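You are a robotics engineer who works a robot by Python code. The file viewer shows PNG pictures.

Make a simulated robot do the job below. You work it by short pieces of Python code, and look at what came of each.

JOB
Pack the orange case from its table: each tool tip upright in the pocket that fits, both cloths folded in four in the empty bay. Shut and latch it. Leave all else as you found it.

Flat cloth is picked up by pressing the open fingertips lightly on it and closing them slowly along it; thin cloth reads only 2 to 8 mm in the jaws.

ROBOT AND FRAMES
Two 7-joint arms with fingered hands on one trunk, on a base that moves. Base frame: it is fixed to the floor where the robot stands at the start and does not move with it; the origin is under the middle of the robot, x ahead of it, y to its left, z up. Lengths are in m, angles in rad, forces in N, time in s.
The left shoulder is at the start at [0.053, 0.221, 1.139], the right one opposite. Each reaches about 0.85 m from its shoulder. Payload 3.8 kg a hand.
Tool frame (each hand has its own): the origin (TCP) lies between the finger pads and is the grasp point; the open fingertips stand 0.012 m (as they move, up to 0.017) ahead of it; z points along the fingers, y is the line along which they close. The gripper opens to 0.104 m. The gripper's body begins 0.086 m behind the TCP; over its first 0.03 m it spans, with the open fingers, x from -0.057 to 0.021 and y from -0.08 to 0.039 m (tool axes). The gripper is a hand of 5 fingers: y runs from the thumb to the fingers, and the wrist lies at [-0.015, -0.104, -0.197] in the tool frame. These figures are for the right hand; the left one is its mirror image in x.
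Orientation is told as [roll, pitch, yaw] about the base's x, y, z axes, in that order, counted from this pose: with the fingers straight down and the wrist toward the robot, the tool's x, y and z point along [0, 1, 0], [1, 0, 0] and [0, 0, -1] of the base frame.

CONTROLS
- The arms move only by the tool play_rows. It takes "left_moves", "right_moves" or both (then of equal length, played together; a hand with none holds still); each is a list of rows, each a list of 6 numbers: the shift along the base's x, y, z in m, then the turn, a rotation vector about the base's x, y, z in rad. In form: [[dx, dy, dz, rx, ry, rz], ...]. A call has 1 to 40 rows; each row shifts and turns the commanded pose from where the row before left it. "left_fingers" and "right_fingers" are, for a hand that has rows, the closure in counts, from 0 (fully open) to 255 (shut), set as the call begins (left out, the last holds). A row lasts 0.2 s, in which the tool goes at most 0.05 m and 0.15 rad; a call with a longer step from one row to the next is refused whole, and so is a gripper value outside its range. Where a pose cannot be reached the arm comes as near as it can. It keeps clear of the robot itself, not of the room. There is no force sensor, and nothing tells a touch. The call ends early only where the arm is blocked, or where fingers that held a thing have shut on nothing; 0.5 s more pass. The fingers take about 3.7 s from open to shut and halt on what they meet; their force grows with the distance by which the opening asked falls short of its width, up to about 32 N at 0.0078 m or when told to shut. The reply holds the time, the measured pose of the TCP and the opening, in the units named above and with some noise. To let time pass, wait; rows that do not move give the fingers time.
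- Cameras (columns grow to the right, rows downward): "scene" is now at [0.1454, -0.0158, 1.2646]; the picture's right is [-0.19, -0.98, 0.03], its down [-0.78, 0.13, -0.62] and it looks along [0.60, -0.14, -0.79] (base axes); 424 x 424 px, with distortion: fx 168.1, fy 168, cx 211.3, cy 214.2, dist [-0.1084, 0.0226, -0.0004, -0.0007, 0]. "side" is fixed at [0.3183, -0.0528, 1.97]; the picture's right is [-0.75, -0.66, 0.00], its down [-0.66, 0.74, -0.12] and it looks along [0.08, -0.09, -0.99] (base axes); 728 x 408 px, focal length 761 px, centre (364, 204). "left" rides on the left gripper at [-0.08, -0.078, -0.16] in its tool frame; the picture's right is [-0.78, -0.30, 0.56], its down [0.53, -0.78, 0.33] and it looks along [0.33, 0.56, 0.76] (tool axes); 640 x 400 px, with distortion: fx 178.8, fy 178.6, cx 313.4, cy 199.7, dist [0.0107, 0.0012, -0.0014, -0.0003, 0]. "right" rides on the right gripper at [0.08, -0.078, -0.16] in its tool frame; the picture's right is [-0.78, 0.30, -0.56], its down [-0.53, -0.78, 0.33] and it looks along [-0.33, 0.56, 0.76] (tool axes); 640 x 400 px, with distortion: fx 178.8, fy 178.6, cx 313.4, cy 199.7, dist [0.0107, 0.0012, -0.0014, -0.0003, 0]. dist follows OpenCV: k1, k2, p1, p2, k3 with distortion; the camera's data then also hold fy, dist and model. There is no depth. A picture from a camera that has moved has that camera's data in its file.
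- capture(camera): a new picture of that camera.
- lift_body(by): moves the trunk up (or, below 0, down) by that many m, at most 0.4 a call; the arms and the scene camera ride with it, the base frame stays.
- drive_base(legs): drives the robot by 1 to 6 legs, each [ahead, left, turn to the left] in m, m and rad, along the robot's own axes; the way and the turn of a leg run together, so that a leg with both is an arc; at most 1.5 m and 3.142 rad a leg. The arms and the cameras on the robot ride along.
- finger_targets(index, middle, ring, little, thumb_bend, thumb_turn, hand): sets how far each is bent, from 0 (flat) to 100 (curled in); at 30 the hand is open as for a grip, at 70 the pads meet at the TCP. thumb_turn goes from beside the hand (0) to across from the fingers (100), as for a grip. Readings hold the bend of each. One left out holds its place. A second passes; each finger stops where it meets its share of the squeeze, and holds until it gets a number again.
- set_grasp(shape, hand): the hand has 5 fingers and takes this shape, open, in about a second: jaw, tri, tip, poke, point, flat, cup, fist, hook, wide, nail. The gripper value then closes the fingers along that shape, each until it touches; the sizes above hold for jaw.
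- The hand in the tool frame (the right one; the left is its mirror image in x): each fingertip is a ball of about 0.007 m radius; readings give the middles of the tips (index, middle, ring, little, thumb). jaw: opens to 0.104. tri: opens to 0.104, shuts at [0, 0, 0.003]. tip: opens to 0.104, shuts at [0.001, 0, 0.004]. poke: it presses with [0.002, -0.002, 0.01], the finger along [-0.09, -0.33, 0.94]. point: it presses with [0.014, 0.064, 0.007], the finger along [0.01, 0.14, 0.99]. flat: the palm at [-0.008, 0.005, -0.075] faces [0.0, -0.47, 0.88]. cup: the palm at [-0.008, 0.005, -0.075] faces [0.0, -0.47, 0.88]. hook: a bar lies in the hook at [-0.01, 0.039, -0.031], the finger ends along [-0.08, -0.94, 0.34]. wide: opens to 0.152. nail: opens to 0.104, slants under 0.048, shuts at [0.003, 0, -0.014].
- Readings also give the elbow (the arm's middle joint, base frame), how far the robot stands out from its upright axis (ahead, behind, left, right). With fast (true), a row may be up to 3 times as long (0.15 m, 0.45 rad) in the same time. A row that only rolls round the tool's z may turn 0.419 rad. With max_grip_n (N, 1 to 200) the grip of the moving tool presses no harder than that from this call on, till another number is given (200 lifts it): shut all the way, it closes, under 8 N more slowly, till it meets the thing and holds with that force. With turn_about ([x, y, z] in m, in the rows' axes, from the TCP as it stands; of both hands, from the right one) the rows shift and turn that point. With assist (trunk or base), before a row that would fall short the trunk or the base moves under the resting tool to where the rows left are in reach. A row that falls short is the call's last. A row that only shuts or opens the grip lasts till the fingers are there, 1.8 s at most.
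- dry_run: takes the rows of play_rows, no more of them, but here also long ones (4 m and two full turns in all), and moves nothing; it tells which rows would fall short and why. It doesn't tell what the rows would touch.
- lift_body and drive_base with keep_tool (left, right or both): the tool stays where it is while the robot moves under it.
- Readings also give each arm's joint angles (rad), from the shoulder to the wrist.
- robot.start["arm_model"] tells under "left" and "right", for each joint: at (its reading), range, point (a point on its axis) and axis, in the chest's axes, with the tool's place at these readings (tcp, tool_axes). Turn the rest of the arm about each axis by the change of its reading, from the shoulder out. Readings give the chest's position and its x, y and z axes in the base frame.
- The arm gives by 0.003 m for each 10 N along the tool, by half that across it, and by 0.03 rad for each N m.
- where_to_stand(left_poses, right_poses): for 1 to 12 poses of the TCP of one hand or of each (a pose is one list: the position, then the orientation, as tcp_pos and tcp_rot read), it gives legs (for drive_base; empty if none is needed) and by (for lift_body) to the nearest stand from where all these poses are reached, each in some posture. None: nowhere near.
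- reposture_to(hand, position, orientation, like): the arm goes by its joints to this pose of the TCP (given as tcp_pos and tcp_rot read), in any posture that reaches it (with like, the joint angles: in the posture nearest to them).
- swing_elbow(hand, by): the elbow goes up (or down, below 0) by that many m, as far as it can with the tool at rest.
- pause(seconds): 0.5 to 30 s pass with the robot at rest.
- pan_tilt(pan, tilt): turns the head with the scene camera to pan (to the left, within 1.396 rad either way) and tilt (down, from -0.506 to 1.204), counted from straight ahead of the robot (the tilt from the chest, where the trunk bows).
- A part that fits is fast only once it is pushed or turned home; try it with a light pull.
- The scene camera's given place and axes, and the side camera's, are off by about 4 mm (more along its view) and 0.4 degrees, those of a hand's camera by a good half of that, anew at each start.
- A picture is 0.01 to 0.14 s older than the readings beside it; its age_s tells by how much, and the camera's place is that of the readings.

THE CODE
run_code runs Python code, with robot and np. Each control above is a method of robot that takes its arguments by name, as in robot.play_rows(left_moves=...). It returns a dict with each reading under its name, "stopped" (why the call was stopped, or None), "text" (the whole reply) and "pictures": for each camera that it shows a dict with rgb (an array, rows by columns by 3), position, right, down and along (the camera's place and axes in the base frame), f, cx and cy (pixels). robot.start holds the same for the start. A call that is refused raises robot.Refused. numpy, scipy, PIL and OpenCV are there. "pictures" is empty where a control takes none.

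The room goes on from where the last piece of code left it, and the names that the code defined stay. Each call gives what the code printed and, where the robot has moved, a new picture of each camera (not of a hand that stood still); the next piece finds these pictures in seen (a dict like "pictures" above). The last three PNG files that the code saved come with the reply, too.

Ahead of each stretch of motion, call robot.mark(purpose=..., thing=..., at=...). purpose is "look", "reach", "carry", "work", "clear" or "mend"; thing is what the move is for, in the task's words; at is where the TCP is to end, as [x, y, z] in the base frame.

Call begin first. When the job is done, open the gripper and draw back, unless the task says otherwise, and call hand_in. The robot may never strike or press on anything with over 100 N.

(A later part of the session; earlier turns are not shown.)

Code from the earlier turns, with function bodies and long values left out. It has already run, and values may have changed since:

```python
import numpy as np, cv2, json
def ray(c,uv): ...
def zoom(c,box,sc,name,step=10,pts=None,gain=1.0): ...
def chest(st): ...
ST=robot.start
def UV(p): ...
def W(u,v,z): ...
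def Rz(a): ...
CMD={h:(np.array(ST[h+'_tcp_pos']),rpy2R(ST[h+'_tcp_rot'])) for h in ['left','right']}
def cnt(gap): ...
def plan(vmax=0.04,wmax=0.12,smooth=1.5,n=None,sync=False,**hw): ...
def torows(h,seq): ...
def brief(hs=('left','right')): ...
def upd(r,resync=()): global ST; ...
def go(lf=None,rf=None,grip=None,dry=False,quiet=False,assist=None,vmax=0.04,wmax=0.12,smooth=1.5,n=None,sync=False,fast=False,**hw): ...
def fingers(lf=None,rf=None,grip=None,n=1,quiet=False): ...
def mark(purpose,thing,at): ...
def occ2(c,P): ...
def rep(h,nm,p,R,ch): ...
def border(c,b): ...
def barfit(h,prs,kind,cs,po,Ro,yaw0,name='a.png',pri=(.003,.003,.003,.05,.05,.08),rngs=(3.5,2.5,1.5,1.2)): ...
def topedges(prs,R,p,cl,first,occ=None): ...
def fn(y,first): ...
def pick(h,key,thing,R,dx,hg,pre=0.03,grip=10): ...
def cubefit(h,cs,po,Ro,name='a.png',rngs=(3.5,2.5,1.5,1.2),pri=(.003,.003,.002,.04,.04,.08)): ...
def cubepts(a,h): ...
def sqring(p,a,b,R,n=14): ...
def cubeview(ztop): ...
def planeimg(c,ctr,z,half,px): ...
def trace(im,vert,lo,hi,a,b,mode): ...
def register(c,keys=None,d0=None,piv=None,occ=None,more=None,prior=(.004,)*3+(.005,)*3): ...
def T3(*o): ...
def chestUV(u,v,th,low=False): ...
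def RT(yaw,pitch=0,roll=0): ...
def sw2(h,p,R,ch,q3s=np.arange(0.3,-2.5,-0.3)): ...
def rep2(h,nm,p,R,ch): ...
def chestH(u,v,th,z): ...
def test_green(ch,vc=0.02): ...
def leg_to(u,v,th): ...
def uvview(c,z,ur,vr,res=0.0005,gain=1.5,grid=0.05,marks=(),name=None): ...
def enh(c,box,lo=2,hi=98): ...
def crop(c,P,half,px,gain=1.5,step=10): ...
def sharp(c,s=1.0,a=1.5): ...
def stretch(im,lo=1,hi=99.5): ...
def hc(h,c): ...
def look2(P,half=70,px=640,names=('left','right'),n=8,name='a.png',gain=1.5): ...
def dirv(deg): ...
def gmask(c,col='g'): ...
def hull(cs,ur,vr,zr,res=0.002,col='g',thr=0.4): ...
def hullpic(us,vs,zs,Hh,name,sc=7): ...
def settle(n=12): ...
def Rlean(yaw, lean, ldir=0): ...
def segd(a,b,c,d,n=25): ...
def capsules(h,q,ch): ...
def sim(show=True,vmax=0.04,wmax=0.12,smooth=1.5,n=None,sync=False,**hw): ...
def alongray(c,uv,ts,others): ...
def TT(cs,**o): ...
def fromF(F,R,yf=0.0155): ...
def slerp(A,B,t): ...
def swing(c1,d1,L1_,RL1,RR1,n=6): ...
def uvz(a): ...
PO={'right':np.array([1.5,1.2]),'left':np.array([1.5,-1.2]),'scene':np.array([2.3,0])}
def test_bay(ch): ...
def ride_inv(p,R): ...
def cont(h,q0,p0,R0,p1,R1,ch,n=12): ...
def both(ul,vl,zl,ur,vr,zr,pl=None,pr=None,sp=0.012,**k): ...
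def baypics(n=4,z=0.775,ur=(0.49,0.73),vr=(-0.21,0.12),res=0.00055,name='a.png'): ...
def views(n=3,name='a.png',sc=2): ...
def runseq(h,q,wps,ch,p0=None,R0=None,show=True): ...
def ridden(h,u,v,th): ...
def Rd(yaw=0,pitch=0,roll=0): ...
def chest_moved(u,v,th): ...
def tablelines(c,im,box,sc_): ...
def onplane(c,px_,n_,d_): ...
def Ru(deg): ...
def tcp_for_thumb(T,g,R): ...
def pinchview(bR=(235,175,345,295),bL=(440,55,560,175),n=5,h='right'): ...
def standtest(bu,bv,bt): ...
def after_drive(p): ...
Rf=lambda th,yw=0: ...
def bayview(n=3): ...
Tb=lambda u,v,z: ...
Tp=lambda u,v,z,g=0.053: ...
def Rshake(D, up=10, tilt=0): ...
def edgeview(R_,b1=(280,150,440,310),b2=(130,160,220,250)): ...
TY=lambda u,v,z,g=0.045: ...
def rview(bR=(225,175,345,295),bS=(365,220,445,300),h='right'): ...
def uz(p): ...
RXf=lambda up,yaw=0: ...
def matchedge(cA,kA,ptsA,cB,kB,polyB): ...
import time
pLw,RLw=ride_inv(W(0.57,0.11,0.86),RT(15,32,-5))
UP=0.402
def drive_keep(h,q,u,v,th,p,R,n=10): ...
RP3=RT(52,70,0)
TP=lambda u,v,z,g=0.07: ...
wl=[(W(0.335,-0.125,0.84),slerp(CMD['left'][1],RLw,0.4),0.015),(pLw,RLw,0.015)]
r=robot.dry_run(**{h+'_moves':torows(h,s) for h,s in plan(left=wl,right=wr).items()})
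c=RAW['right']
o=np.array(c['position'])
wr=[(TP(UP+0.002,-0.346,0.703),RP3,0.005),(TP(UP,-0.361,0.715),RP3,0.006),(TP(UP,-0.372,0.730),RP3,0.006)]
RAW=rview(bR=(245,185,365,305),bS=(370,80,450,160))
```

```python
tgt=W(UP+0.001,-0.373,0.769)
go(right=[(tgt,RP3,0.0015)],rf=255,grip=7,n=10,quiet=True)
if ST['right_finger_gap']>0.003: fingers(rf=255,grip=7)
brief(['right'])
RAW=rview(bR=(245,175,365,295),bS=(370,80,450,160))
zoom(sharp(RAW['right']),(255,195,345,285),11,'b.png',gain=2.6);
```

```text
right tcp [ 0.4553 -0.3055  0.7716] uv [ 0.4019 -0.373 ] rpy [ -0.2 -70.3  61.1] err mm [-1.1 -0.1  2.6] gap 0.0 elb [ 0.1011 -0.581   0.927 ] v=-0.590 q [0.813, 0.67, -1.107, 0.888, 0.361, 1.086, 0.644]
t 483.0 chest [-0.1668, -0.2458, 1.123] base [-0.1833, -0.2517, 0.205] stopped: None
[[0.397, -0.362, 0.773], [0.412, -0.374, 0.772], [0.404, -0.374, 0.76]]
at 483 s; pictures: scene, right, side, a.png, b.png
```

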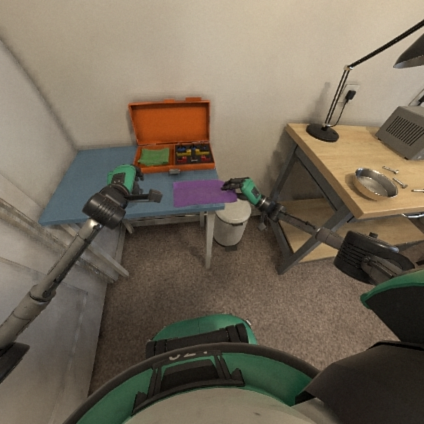

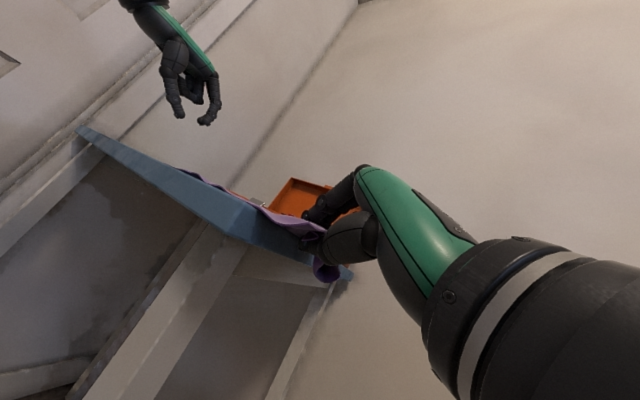

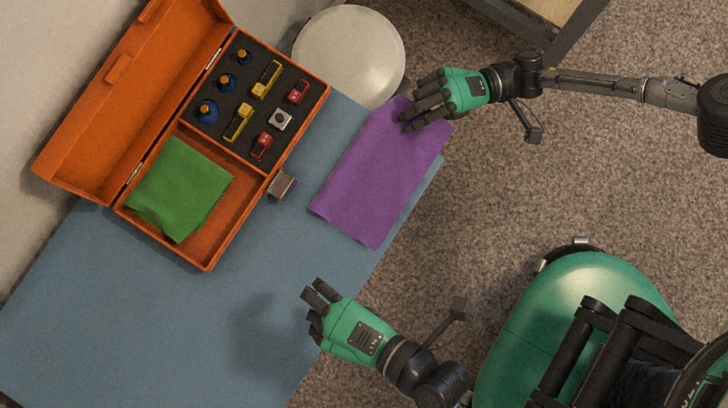

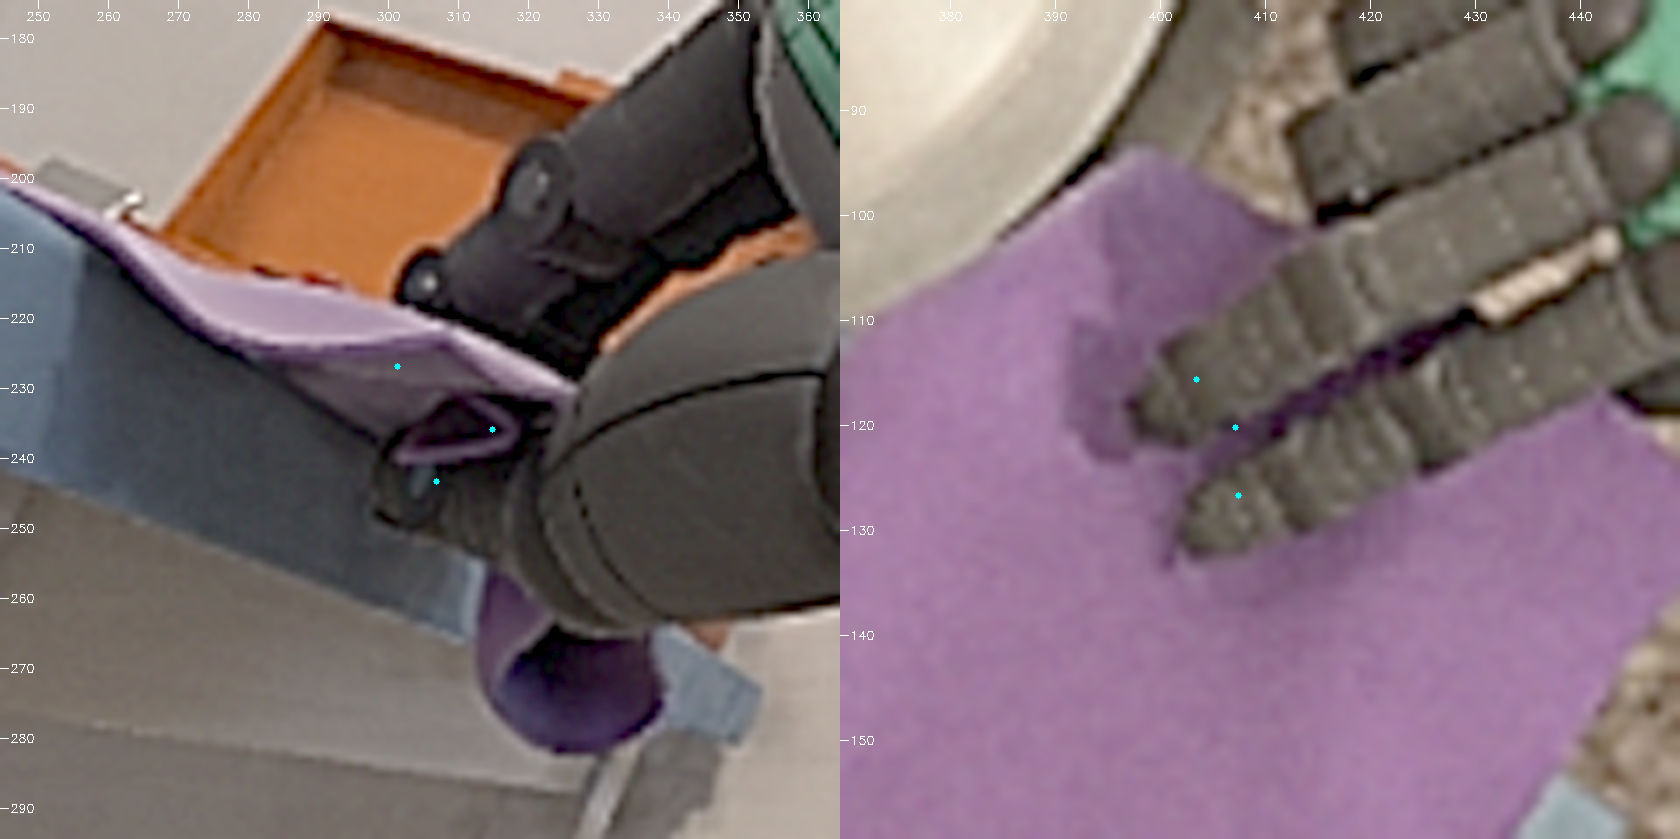

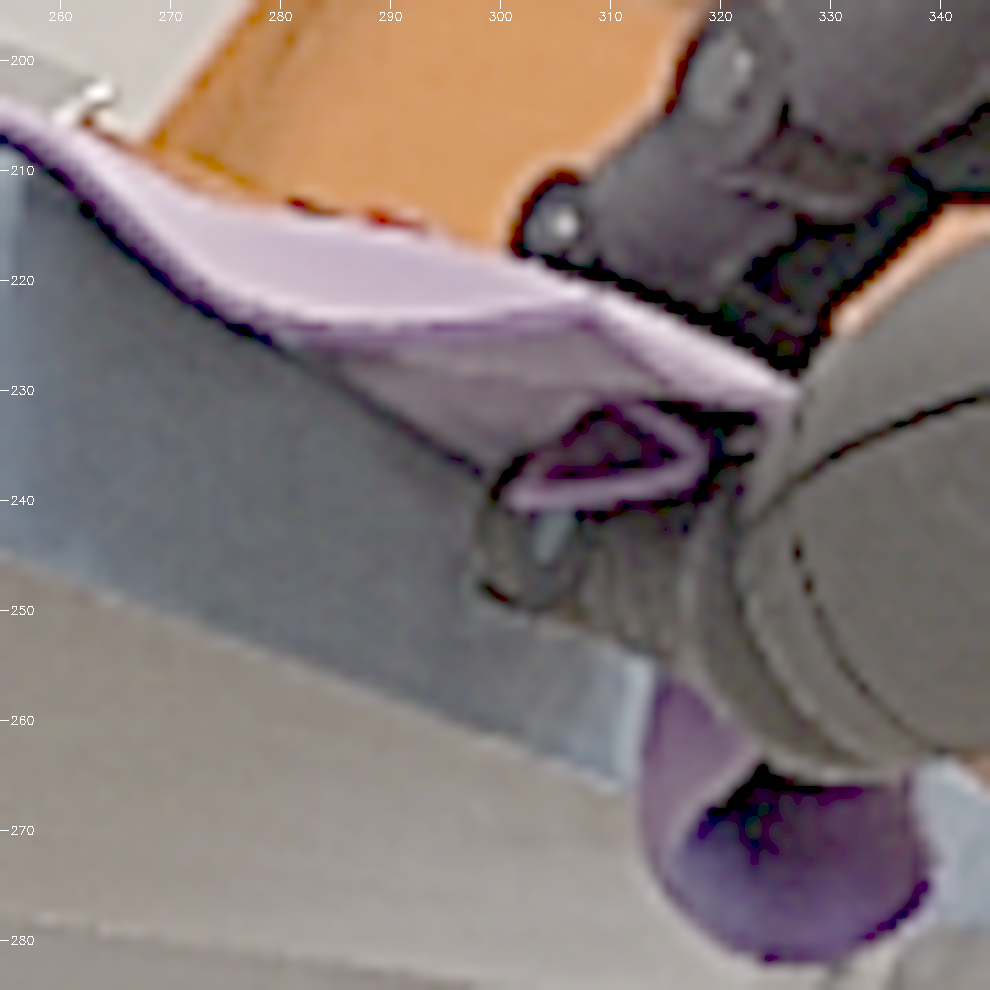

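```python
Rg=lambda th,yw=0: Rz(np.radians(yw))@Ru(th)@RP3
ch=chest(ST); qR=np.array(ST['right_joint angles'])
x,y,hd=ST['robot x, y, heading']
for (BU,BV,BT),thh in[((0.03,-0.14,13),-45),((0.03,-0.14,13),-55),((0.03,-0.12,8),-50),((0.05,-0.10,5),-50)]:
    print((BU,BV,BT),thh)
    pH,RH=ride_inv(W(0.628,-0.15,1.04),Rg(thh,-5)); print(' hang pose before drive',uz(pH))
    out=runseq('right',qR,[('l1',W(UP,-0.345,0.85),slerp(RP3,RH,0.35)),('l2',W(UP-0.01,-0.31,0.94),slerp(RP3,RH,0.7)),('l3',pH,RH)],ch,*CMD['right'])
    chB=chest_moved(BU,BV,BT)
    out2=runseq('right',out[-1],[('td',W(0.628,-0.14,0.985),Rg(thh,-5)),('m',W(0.628,-0.052,0.927),Rg(thh-8,-5)),('far',W(0.628,-0.005,0.857),Rg(thh-12,-5)),('bk',W(0.628,-0.07,0.84),Rg(-45,-5)),('set',W(0.628,-0.116,0.806),Rg(-30,-5))],chB,W(0.628,-0.15,1.04),Rg(thh,-5))
```

```text
(0.03, -0.14, 13) -45
 hang pose before drive [ 0.366 -0.336  1.04 ]
   r l1      err 0.000 0.00 q [ 0.85  0.97 -1.06  1.53  0.37  0.46  0.55] elb [-0.02 -0.66] 0.98 wr [ 0.26 -0.52] 0.87 wr_ch [ 0.49 -0.32 -0.17] el_ch [ 0.19 -0.45 -0.11]
   r l2      err 0.000 0.00 q [ 1.29  1.11 -1.33  1.91  0.37 -0.1   0.65] elb [-0.   -0.68] 1.05 wr [ 0.24 -0.46] 1.01 wr_ch [ 0.44 -0.26 -0.03] el_ch [ 0.19 -0.47 -0.04]
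   r l3      err 0.000 0.00 q [ 2.01  1.21 -1.76  2.09  0.99 -0.44  0.26] elb [-0.02 -0.69] 1.14 wr [ 0.21 -0.45] 1.15 wr_ch [ 0.39 -0.25  0.09] el_ch [ 0.16 -0.48  0.05]
   r td      err 0.000 0.00 q [ 1.83  1.18 -1.73  2.09  0.68 -0.39  0.47] elb [ 0.32 -0.56] 1.12 wr [ 0.49 -0.28] 1.09 wr_ch [ 0.4  -0.24  0.04] el_ch [ 0.18 -0.48  0.03]
   r m       err 0.000 0.00 q [ 1.71  0.83 -1.71  1.94  0.49 -0.61  0.59] elb [ 0.39 -0.48] 1.1 wr [ 0.49 -0.18] 1.06 wr_ch [ 0.43 -0.14  0.01] el_ch [ 0.26 -0.42  0.03]
   r far     err 0.000 0.00 q [ 1.58  0.62 -1.73  1.77  0.35 -0.66  0.65] elb [ 0.41 -0.43] 1.07 wr [ 0.49 -0.12] 0.99 wr_ch [ 0.46 -0.08 -0.05] el_ch [ 0.29 -0.37 -0.  ]
   r bk      err 0.000 0.00 q [ 1.31  0.89 -1.55  1.87 -0.04 -0.43  0.89] elb [ 0.36 -0.5 ] 1.03 wr [ 0.49 -0.21] 0.95 wr_ch [ 0.44 -0.17 -0.1 ] el_ch [ 0.24 -0.43 -0.05]
   r set     err 0.000 0.00 q [ 0.56  0.85 -0.83  1.78 -0.69 -0.06  1.23] elb [ 0.27 -0.52] 0.93 wr [ 0.49 -0.28] 0.87 wr_ch [ 0.44 -0.24 -0.18] el_ch [ 0.17 -0.43 -0.17]
(0.03, -0.14, 13) -55
 hang pose before drive [ 0.366 -0.336  1.04 ]
   r l1      err 0.000 0.00 q [ 0.89  0.99 -1.1   1.56  0.33  0.4   0.59] elb [-0.02 -0.66] 0.99 wr [ 0.26 -0.52] 0.89 wr_ch [ 0.49 -0.32 -0.15] el_ch [ 0.19 -0.45 -0.1 ]
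   r l2      err 0.000 0.00 q [ 1.67  1.1  -1.71  1.92  0.37 -0.15  0.73] elb [ 0.01 -0.68] 1.1 wr [ 0.24 -0.45] 1.03 wr_ch [ 0.44 -0.25 -0.01] el_ch [ 0.2  -0.47  0.01]
   r l3      err 0.000 0.00 q [ 2.51  1.03 -2.26  2.06  1.13 -0.43  0.27] elb [-0.01 -0.67] 1.22 wr [ 0.21 -0.43] 1.17 wr_ch [ 0.39 -0.23  0.12] el_ch [ 0.16 -0.46  0.13]
   r td      err 0.000 0.00 q [ 2.3   1.03 -2.19  2.07  0.8  -0.42  0.49] elb [ 0.34 -0.54] 1.19 wr [ 0.49 -0.26] 1.12 wr_ch [ 0.4  -0.22  0.07] el_ch [ 0.18 -0.46  0.1 ]
   r m       err 0.000 0.00 q [ 2.1   0.67 -2.09  1.9   0.67 -0.6   0.67] elb [ 0.4  -0.45] 1.19 wr [ 0.49 -0.15] 1.08 wr_ch [ 0.43 -0.12  0.03] el_ch [ 0.26 -0.38  0.11]
   r far     err 0.000 0.00 q [ 1.93  0.45 -2.08  1.72  0.56 -0.66  0.75] elb [ 0.42 -0.38] 1.15 wr [ 0.5  -0.09] 1.01 wr_ch [ 0.46 -0.06 -0.03] el_ch [ 0.3  -0.33  0.08]
   r bk      err 0.000 0.00 q [ 1.51  0.87 -1.78  1.87 -0.18 -0.44  1.16] elb [ 0.38 -0.5 ] 1.06 wr [ 0.49 -0.21] 0.95 wr_ch [ 0.44 -0.17 -0.1 ] el_ch [ 0.25 -0.43 -0.02]
   r set     err 0.000 0.00 q [ 0.72  0.92 -1.03  1.78 -1.19 -0.15  1.84] elb [ 0.29 -0.53] 0.96 wr [ 0.49 -0.28] 0.87 wr_ch [ 0.44 -0.24 -0.18] el_ch [ 0.18 -0.44 -0.14]
(0.03, -0.12, 8) -50
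 hang pose before drive [ 0.372 -0.305  1.04 ]
   r l1      err 0.000 0.00 q [ 0.9   0.97 -1.11  1.51  0.31  0.47  0.6 ] elb [-0.01 -0.66] 0.99 wr [ 0.27 -0.52] 0.88 wr_ch [ 0.49 -0.32 -0.16] el_ch [ 0.19 -0.45 -0.11]
   r l2      err 0.000 0.00 q [ 1.6   1.11 -1.66  1.88  0.21 -0.02  0.88] elb [ 0.01 -0.68] 1.09 wr [ 0.25 -0.46] 1.02 wr_ch [ 0.45 -0.26 -0.02] el_ch [ 0.2  -0.47  0.  ]
   r l3      err 0.000 0.00 q [ 2.67  0.84 -2.53  2.01  0.69 -0.13  0.87] elb [-0.   -0.63] 1.27 wr [ 0.22 -0.42] 1.16 wr_ch [ 0.41 -0.22  0.11] el_ch [ 0.16 -0.43  0.18]
   r td      err 0.000 0.00 q [ 2.37  0.92 -2.32  2.02  0.48 -0.24  0.88] elb [ 0.31 -0.52] 1.21 wr [ 0.49 -0.27] 1.11 wr_ch [ 0.42 -0.21  0.06] el_ch [ 0.19 -0.44  0.12]
   r m       err 0.000 0.00 q [ 2.17  0.58 -2.21  1.87  0.46 -0.45  0.96] elb [ 0.37 -0.44] 1.21 wr [ 0.49 -0.16] 1.07 wr_ch [ 0.44 -0.11  0.02] el_ch [ 0.26 -0.36  0.13]
   r far     err 0.000 0.00 q [ 1.99  0.38 -2.18  1.7   0.39 -0.53  0.99] elb [ 0.4  -0.38] 1.17 wr [ 0.49 -0.11] 1.0 wr_ch [ 0.46 -0.05 -0.04] el_ch [ 0.3  -0.31  0.1 ]
   r bk      err 0.000 0.00 q [ 1.59  0.79 -1.87  1.82 -0.24 -0.38  1.25] elb [ 0.36 -0.49] 1.07 wr [ 0.49 -0.21] 0.95 wr_ch [ 0.45 -0.15 -0.1 ] el_ch [ 0.27 -0.41 -0.  ]
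   r set     err 0.000 0.00 q [ 0.66  0.8  -0.91  1.72 -1.11  0.    1.66] elb [ 0.26 -0.51] 0.93 wr [ 0.49 -0.28] 0.87 wr_ch [ 0.45 -0.22 -0.17] el_ch [ 0.19 -0.42 -0.16]
(0.05, -0.1, 5) -50
 hang pose before drive [ 0.355 -0.293  1.04 ]
   r l1      err 0.000 0.00 q [ 0.91  0.97 -1.13  1.5   0.3   0.5   0.62] elb [-0.01 -0.66] 0.99 wr [ 0.27 -0.52] 0.88 wr_ch [ 0.5  -0.33 -0.16] el_ch [ 0.2  -0.45 -0.1 ]
   r l2      err 0.000 0.00 q [ 1.62  1.1  -1.7   1.85  0.11  0.03  0.97] elb [ 0.01 -0.68] 1.09 wr [ 0.25 -0.47] 1.02 wr_ch [ 0.46 -0.27 -0.02] el_ch [ 0.2  -0.47  0.  ]
   r l3      err 0.000 0.00 q [ 2.7   0.84 -2.54  2.06  0.63 -0.11  0.92] elb [-0.01 -0.64] 1.27 wr [ 0.21 -0.42] 1.16 wr_ch [ 0.4  -0.22  0.11] el_ch [ 0.15 -0.43  0.18]
   r td      err 0.000 0.00 q [ 2.39  0.93 -2.34  2.06  0.45 -0.22  0.91] elb [ 0.31 -0.52] 1.22 wr [ 0.49 -0.27] 1.11 wr_ch [ 0.41 -0.21  0.06] el_ch [ 0.19 -0.44  0.13]
   r m       err 0.000 0.00 q [ 2.19  0.59 -2.21  1.93  0.43 -0.45  0.98] elb [ 0.37 -0.44] 1.21 wr [ 0.49 -0.16] 1.07 wr_ch [ 0.42 -0.1   0.02] el_ch [ 0.26 -0.36  0.13]
   r far     err 0.000 0.00 q [ 2.    0.38 -2.18  1.77  0.35 -0.54  1.02] elb [ 0.41 -0.38] 1.17 wr [ 0.49 -0.11] 1.0 wr_ch [ 0.44 -0.05 -0.04] el_ch [ 0.3  -0.31  0.1 ]
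   r bk      err 0.000 0.00 q [ 1.6   0.8  -1.89  1.87 -0.27 -0.38  1.26] elb [ 0.36 -0.48] 1.07 wr [ 0.49 -0.21] 0.95 wr_ch [ 0.44 -0.15 -0.1 ] el_ch [ 0.26 -0.41 -0.  ]
   r set     err 0.000 0.00 q [ 0.62  0.8  -0.88  1.76 -1.12  0.04  1.64] elb [ 0.25 -0.5 ] 0.93 wr [ 0.49 -0.28] 0.87 wr_ch [ 0.44 -0.22 -0.18] el_ch [ 0.18 -0.42 -0.17]
at 483 s; pictures: none, as the robot has not moved
```

```python
BU,BV,BT=0.03,-0.14,13
pH,RH=ride_inv(W(0.628,-0.15,1.04),Rg(-45,-5))
mark('carry','purple cloth',pH)
go(right=[(W(UP+0.001,-0.368,0.795),slerp(RP3,RH,0.12),0.012),(W(UP,-0.335,0.855),slerp(RP3,RH,0.45),0.02)],grip=7)
RAW=views(3,'c.png')
zoom(sharp(RAW['right']),(190,185,370,345),6,'b.png',gain=2.2);
```

```text
right tcp [ 0.4487 -0.2681  0.8572] uv [ 0.4012 -0.335 ] rpy [-18.  -51.5  70.6] err mm [-0.8 -0.1  2.2] gap 0.0 elb [ 0.087  -0.6551  0.987 ] v=-0.661 q [0.885, 0.991, -1.087, 1.616, 0.374, 0.323, 0.52]
t 485.2 chest [-0.1666, -0.2458, 1.1231] base [-0.1833, -0.2517, 0.205] stopped: None
at 485 s; pictures: scene, right, side, c.png, b.png
```

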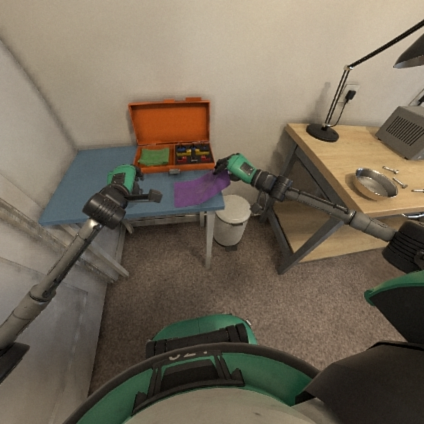

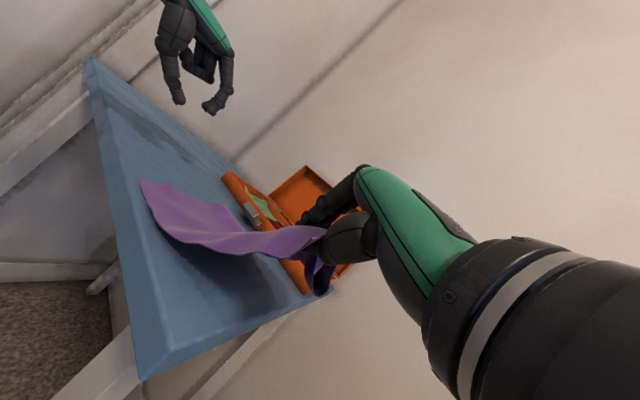

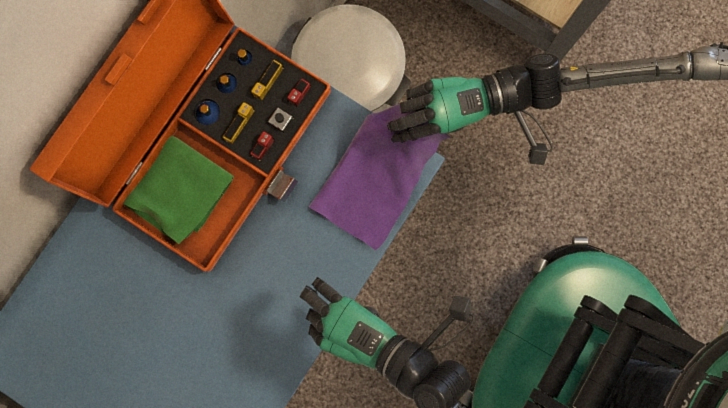

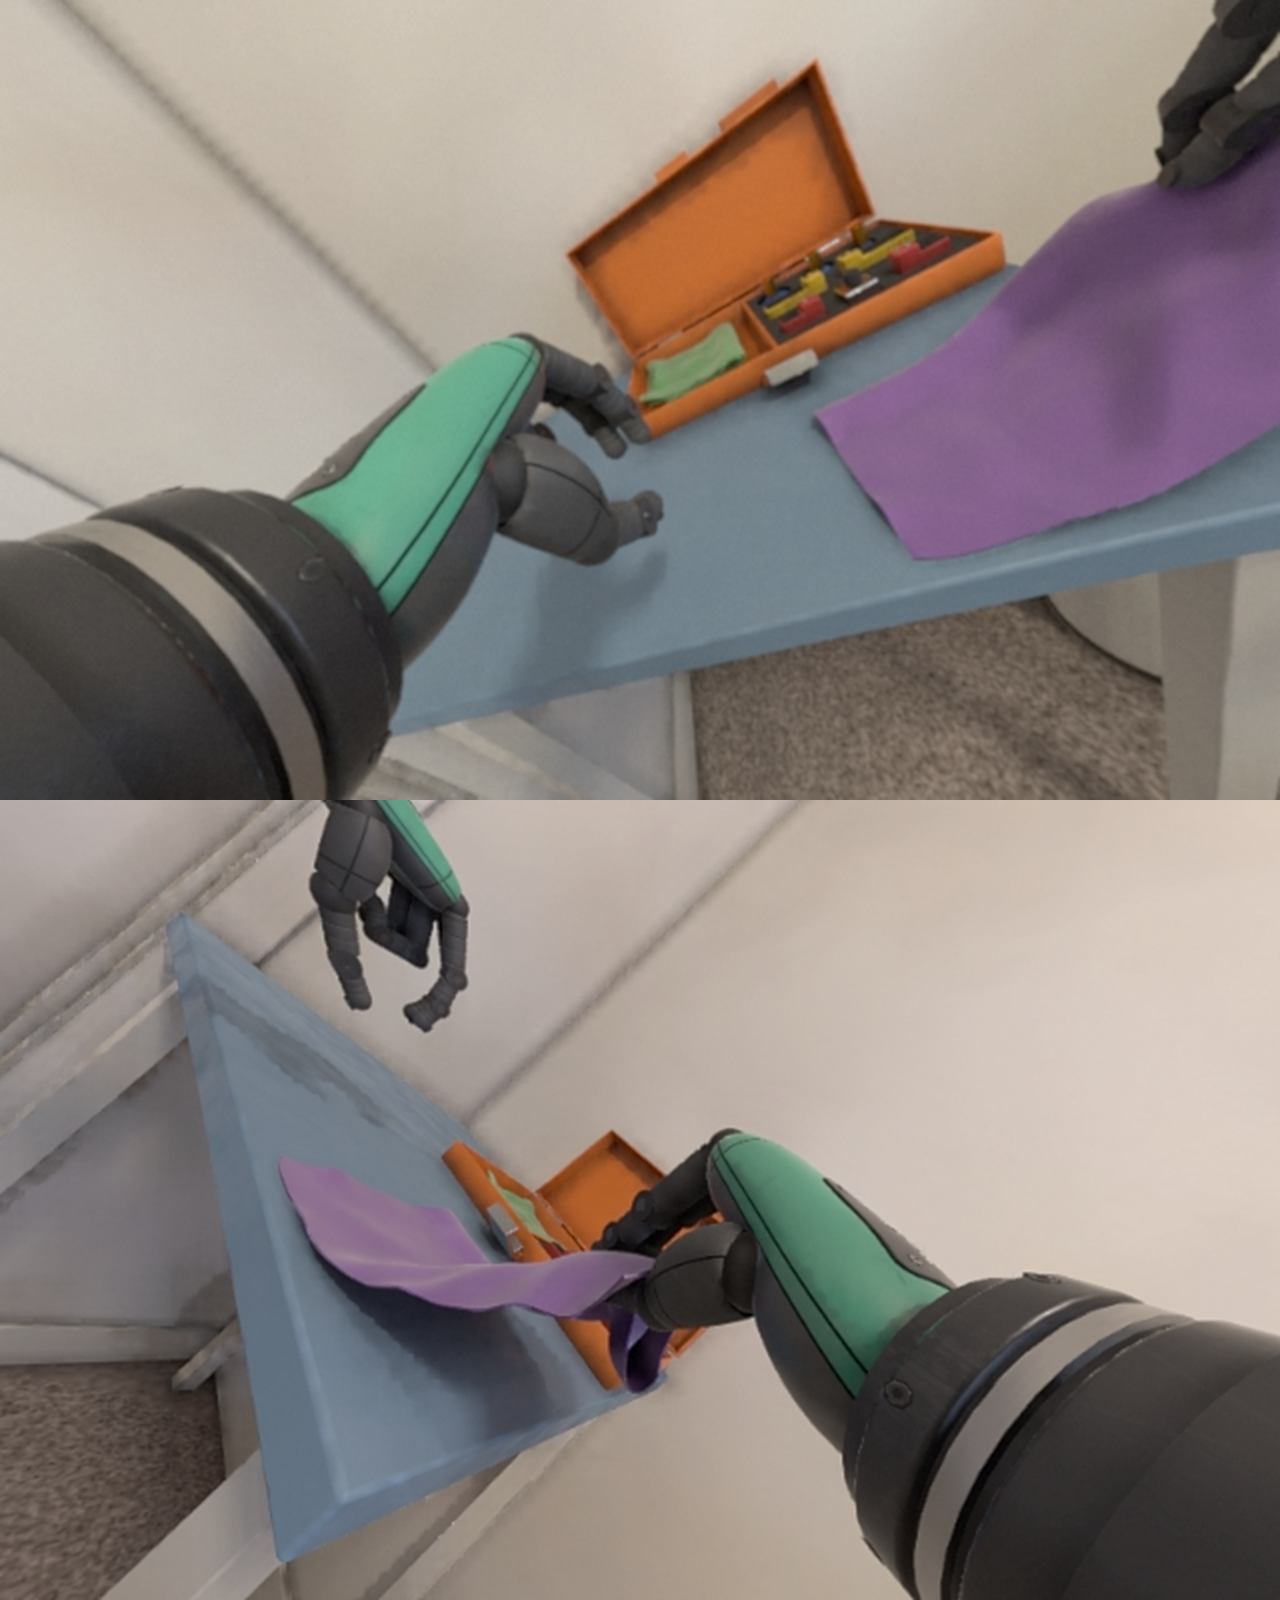

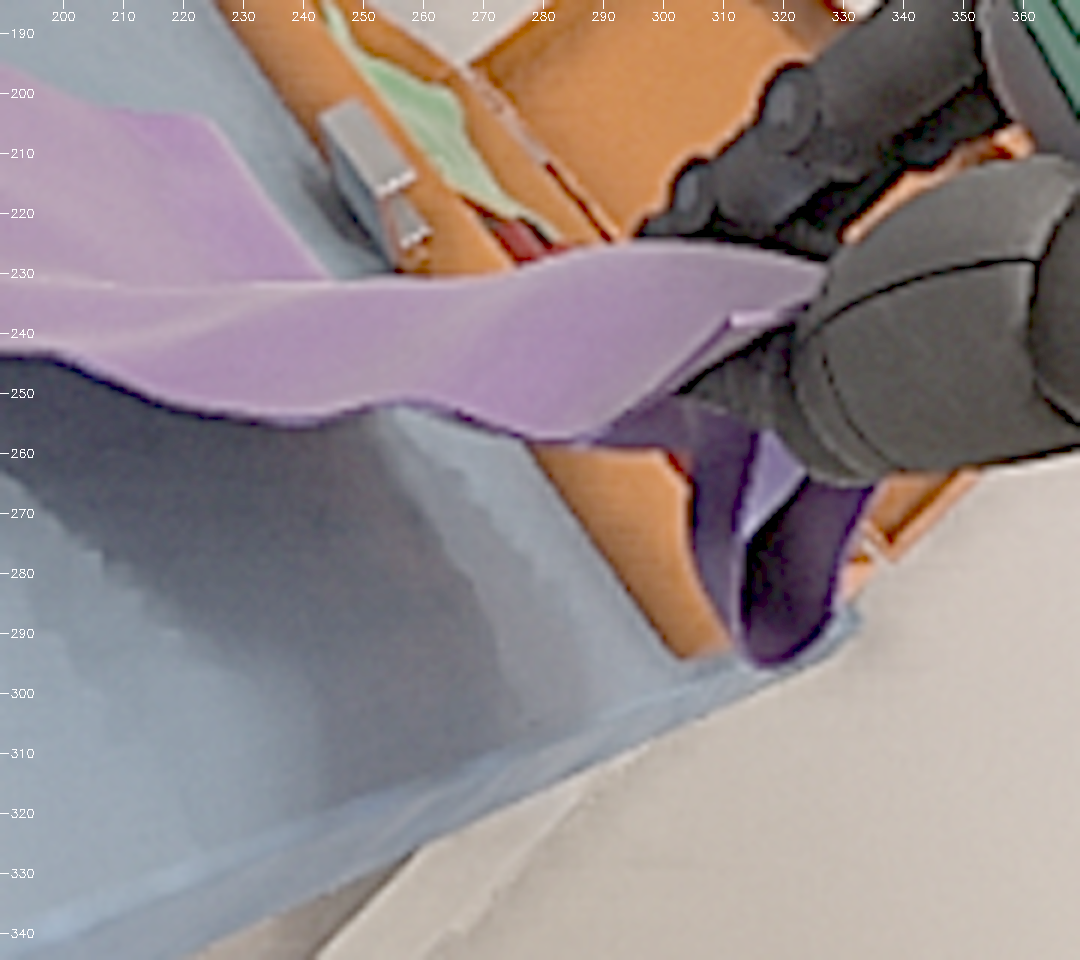

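```python
go(right=[(W(0.392,-0.312,0.94),slerp(RP3,RH,0.8),0.022),(W(0.378,-0.318,1.0),RH,0.018),(pH,RH,0.018)],grip=7)
time.sleep(1.5)
RAW=views(3,'c.png')
zoom(sharp(RAW['side']),(330,40,520,220),5,'a.png',gain=1.5)
zoom(sharp(RAW['scene']),(170,110,270,220),9,'b.png',gain=1.7,step=10);
```

```text
right tcp [ 0.4129 -0.2758  1.042 ] uv [ 0.3647 -0.337 ] rpy [-29.7 -28.4  70.2] err mm [-1.4 -1.   2. ] gap 0.0 elb [ 0.0929 -0.688   1.1302] v=-0.694 q [1.861, 1.218, -1.592, 2.098, 1.025, -0.475, 0.183]
t 487.9 chest [-0.1667, -0.2458, 1.1231] base [-0.1833, -0.2517, 0.205] stopped: None
at 490 s; pictures: scene, right, side, c.png, a.png, b.png
```

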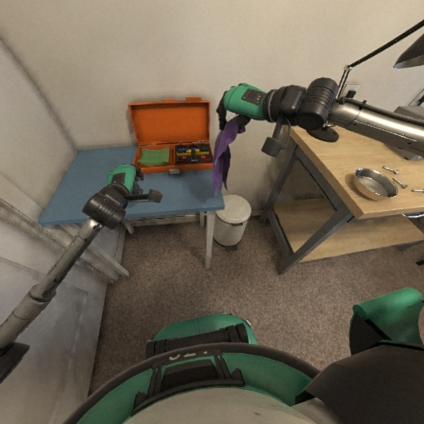

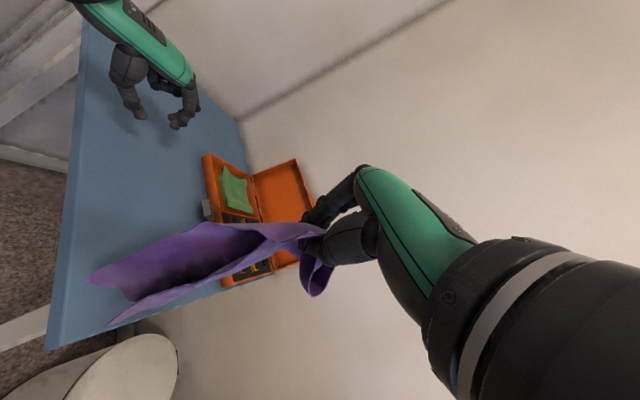

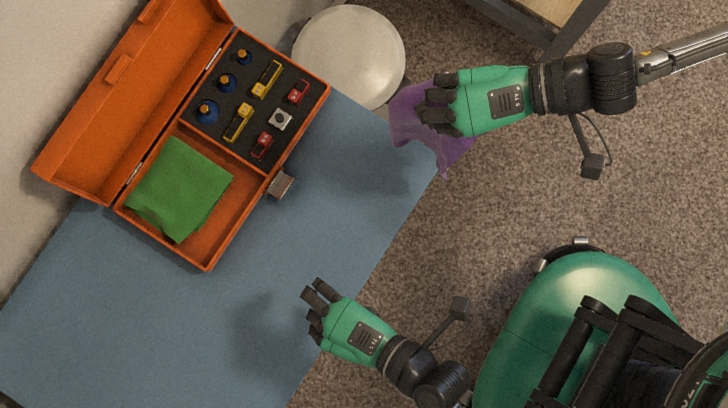

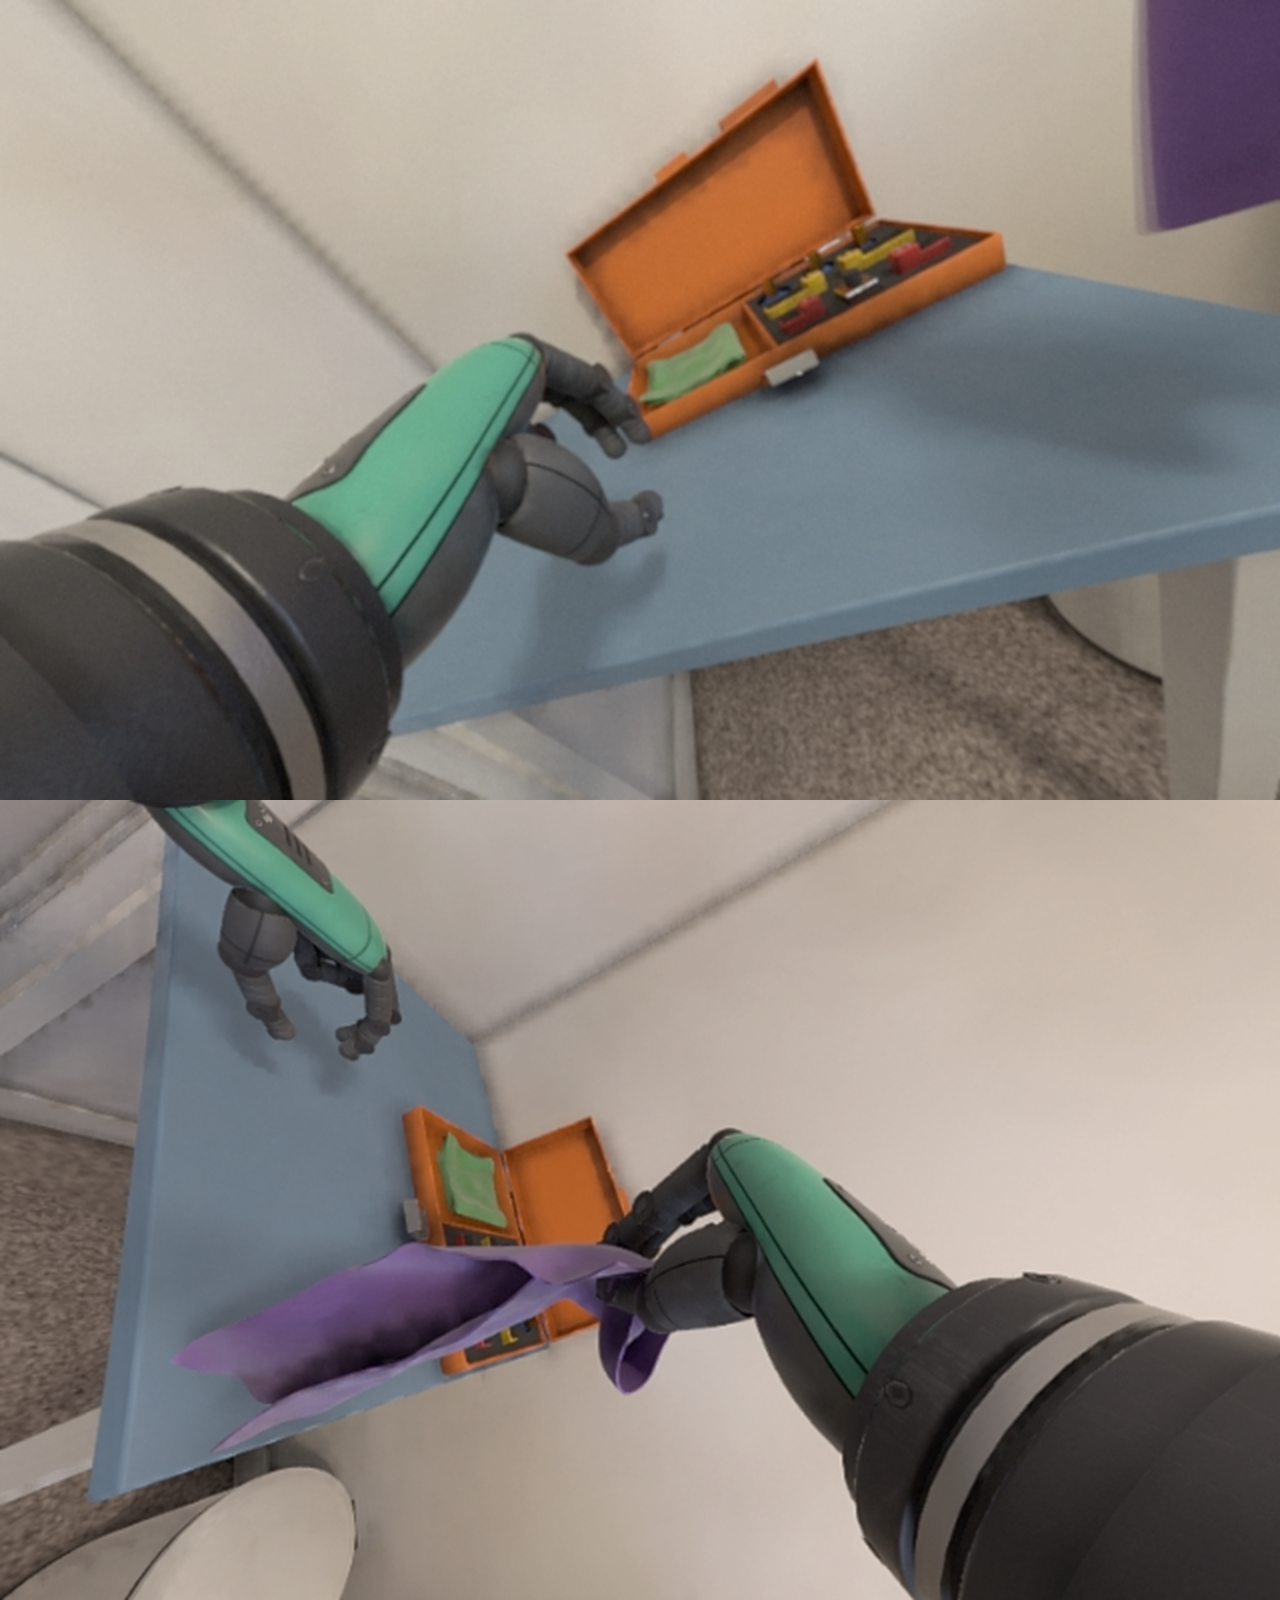

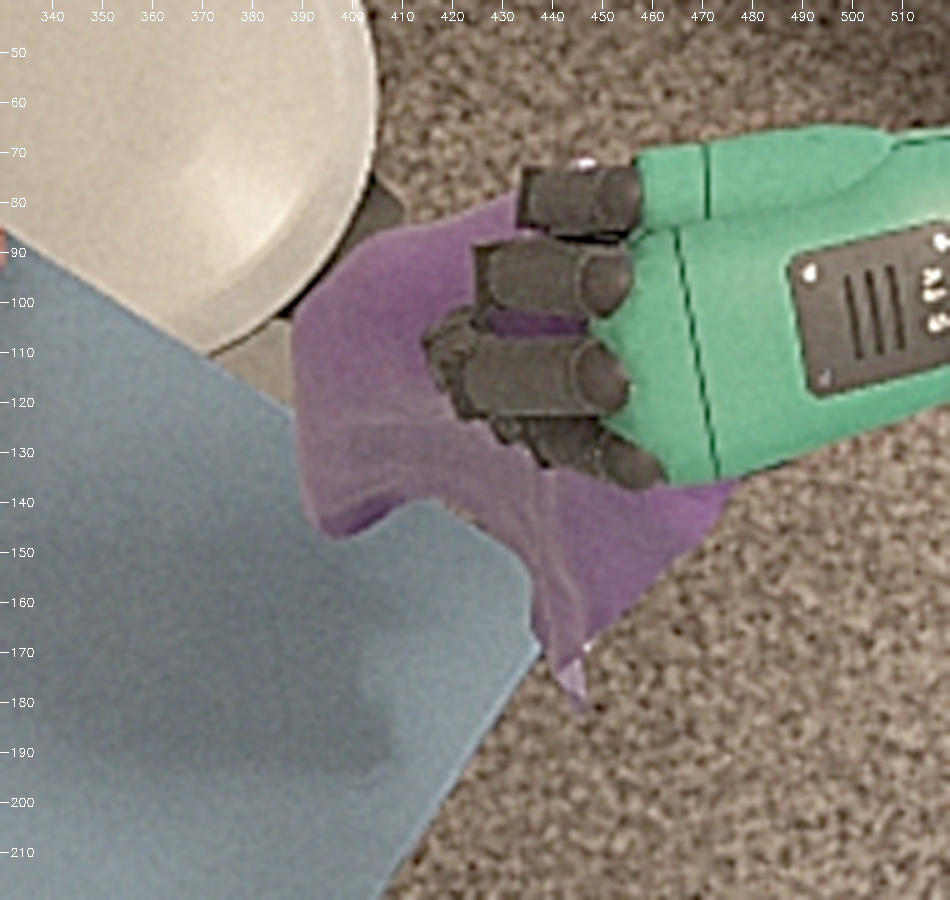

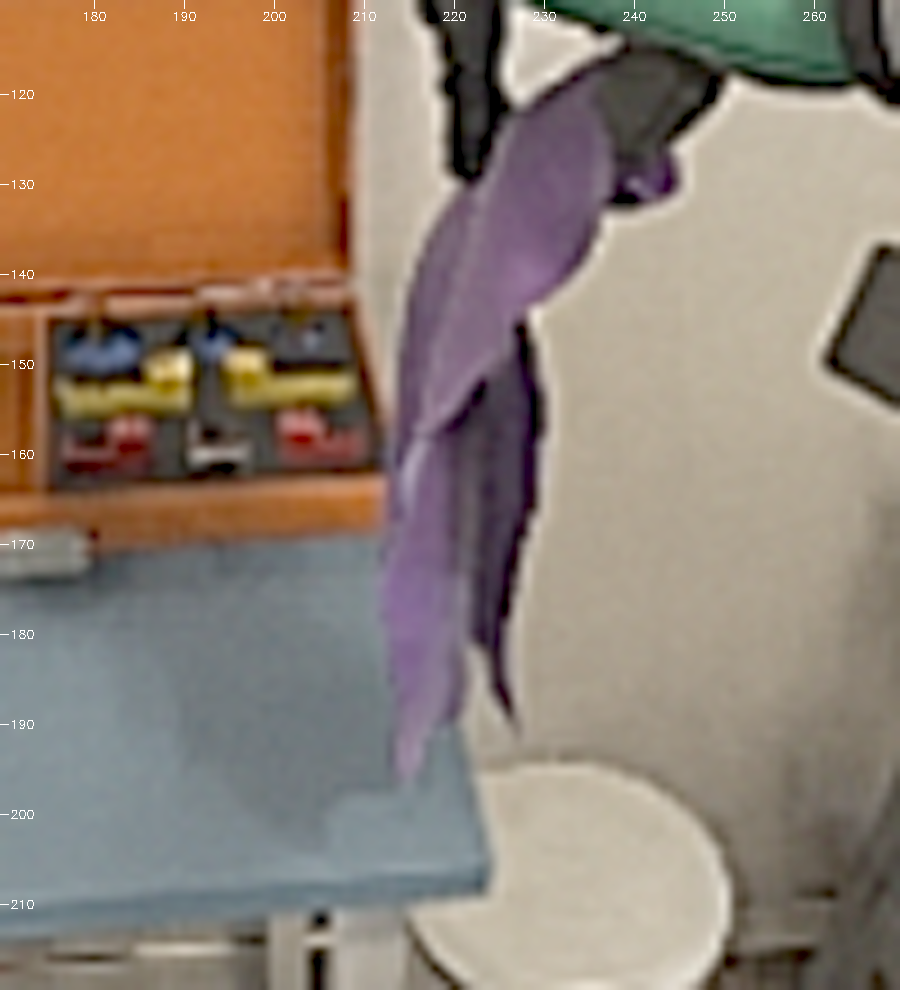

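```python
c1=TT(RAW,right=(87,280),scene=(214.8,196),side=(446,181))
c2=TT(RAW,right=(106,326),scene=(227,191))
c3=TT(RAW,left=(577,116),side=(396,146))
if min(c1[2],c2[2],c3[2])>0.821:
    leg=leg_to(BU,BV,BT); print(leg)
    mark('carry','purple cloth',W(0.628,-0.15,1.04))
    r=robot.drive_base(legs=[leg]); upd(r,resync=['left','right']); brief()
    time.sleep(1.5)
    RAW=views(3,'c.png')
    zoom(sharp(RAW['side']),(100,60,300,280),4.5,'a.png',gain=1.5)
```

```text
[ 0.2985 -0.3109] 0.838 [1.3, 0.5, 1.1]
[ 0.312 -0.356] 0.842 [0.4, 0.1]
[ 0.3919 -0.3147] 0.826 [2.9, 0.8]
[0.2593514598296445, 0.04493243391361214, 0.1789724354387525]
left tcp [0.5426 0.1956 0.8612] uv [0.5665 0.1083] rpy [ -5.  -32.2  23.9] err mm [0. 0. 0.] gap 0.0242 elb [0.0599 0.265  0.881 ] v=0.252 q [0.48, 0.572, -0.613, 2.075, -0.183, -1.044, 0.951]
right tcp [ 0.6414 -0.052   1.0434] uv [ 0.6254 -0.1517] rpy [-29.7 -28.5  80.5] err mm [0. 0. 0.] gap 0.0 elb [ 0.4011 -0.514   1.13  ] v=-0.570 q [1.861, 1.218, -1.592, 2.096, 1.028, -0.475, 0.182]
t 492.8 chest [0.0657, -0.1261, 1.1233] base [0.0486, -0.1296, 0.377] stopped: None
at 496 s; pictures: scene, right, left, side, c.png, a.png
```

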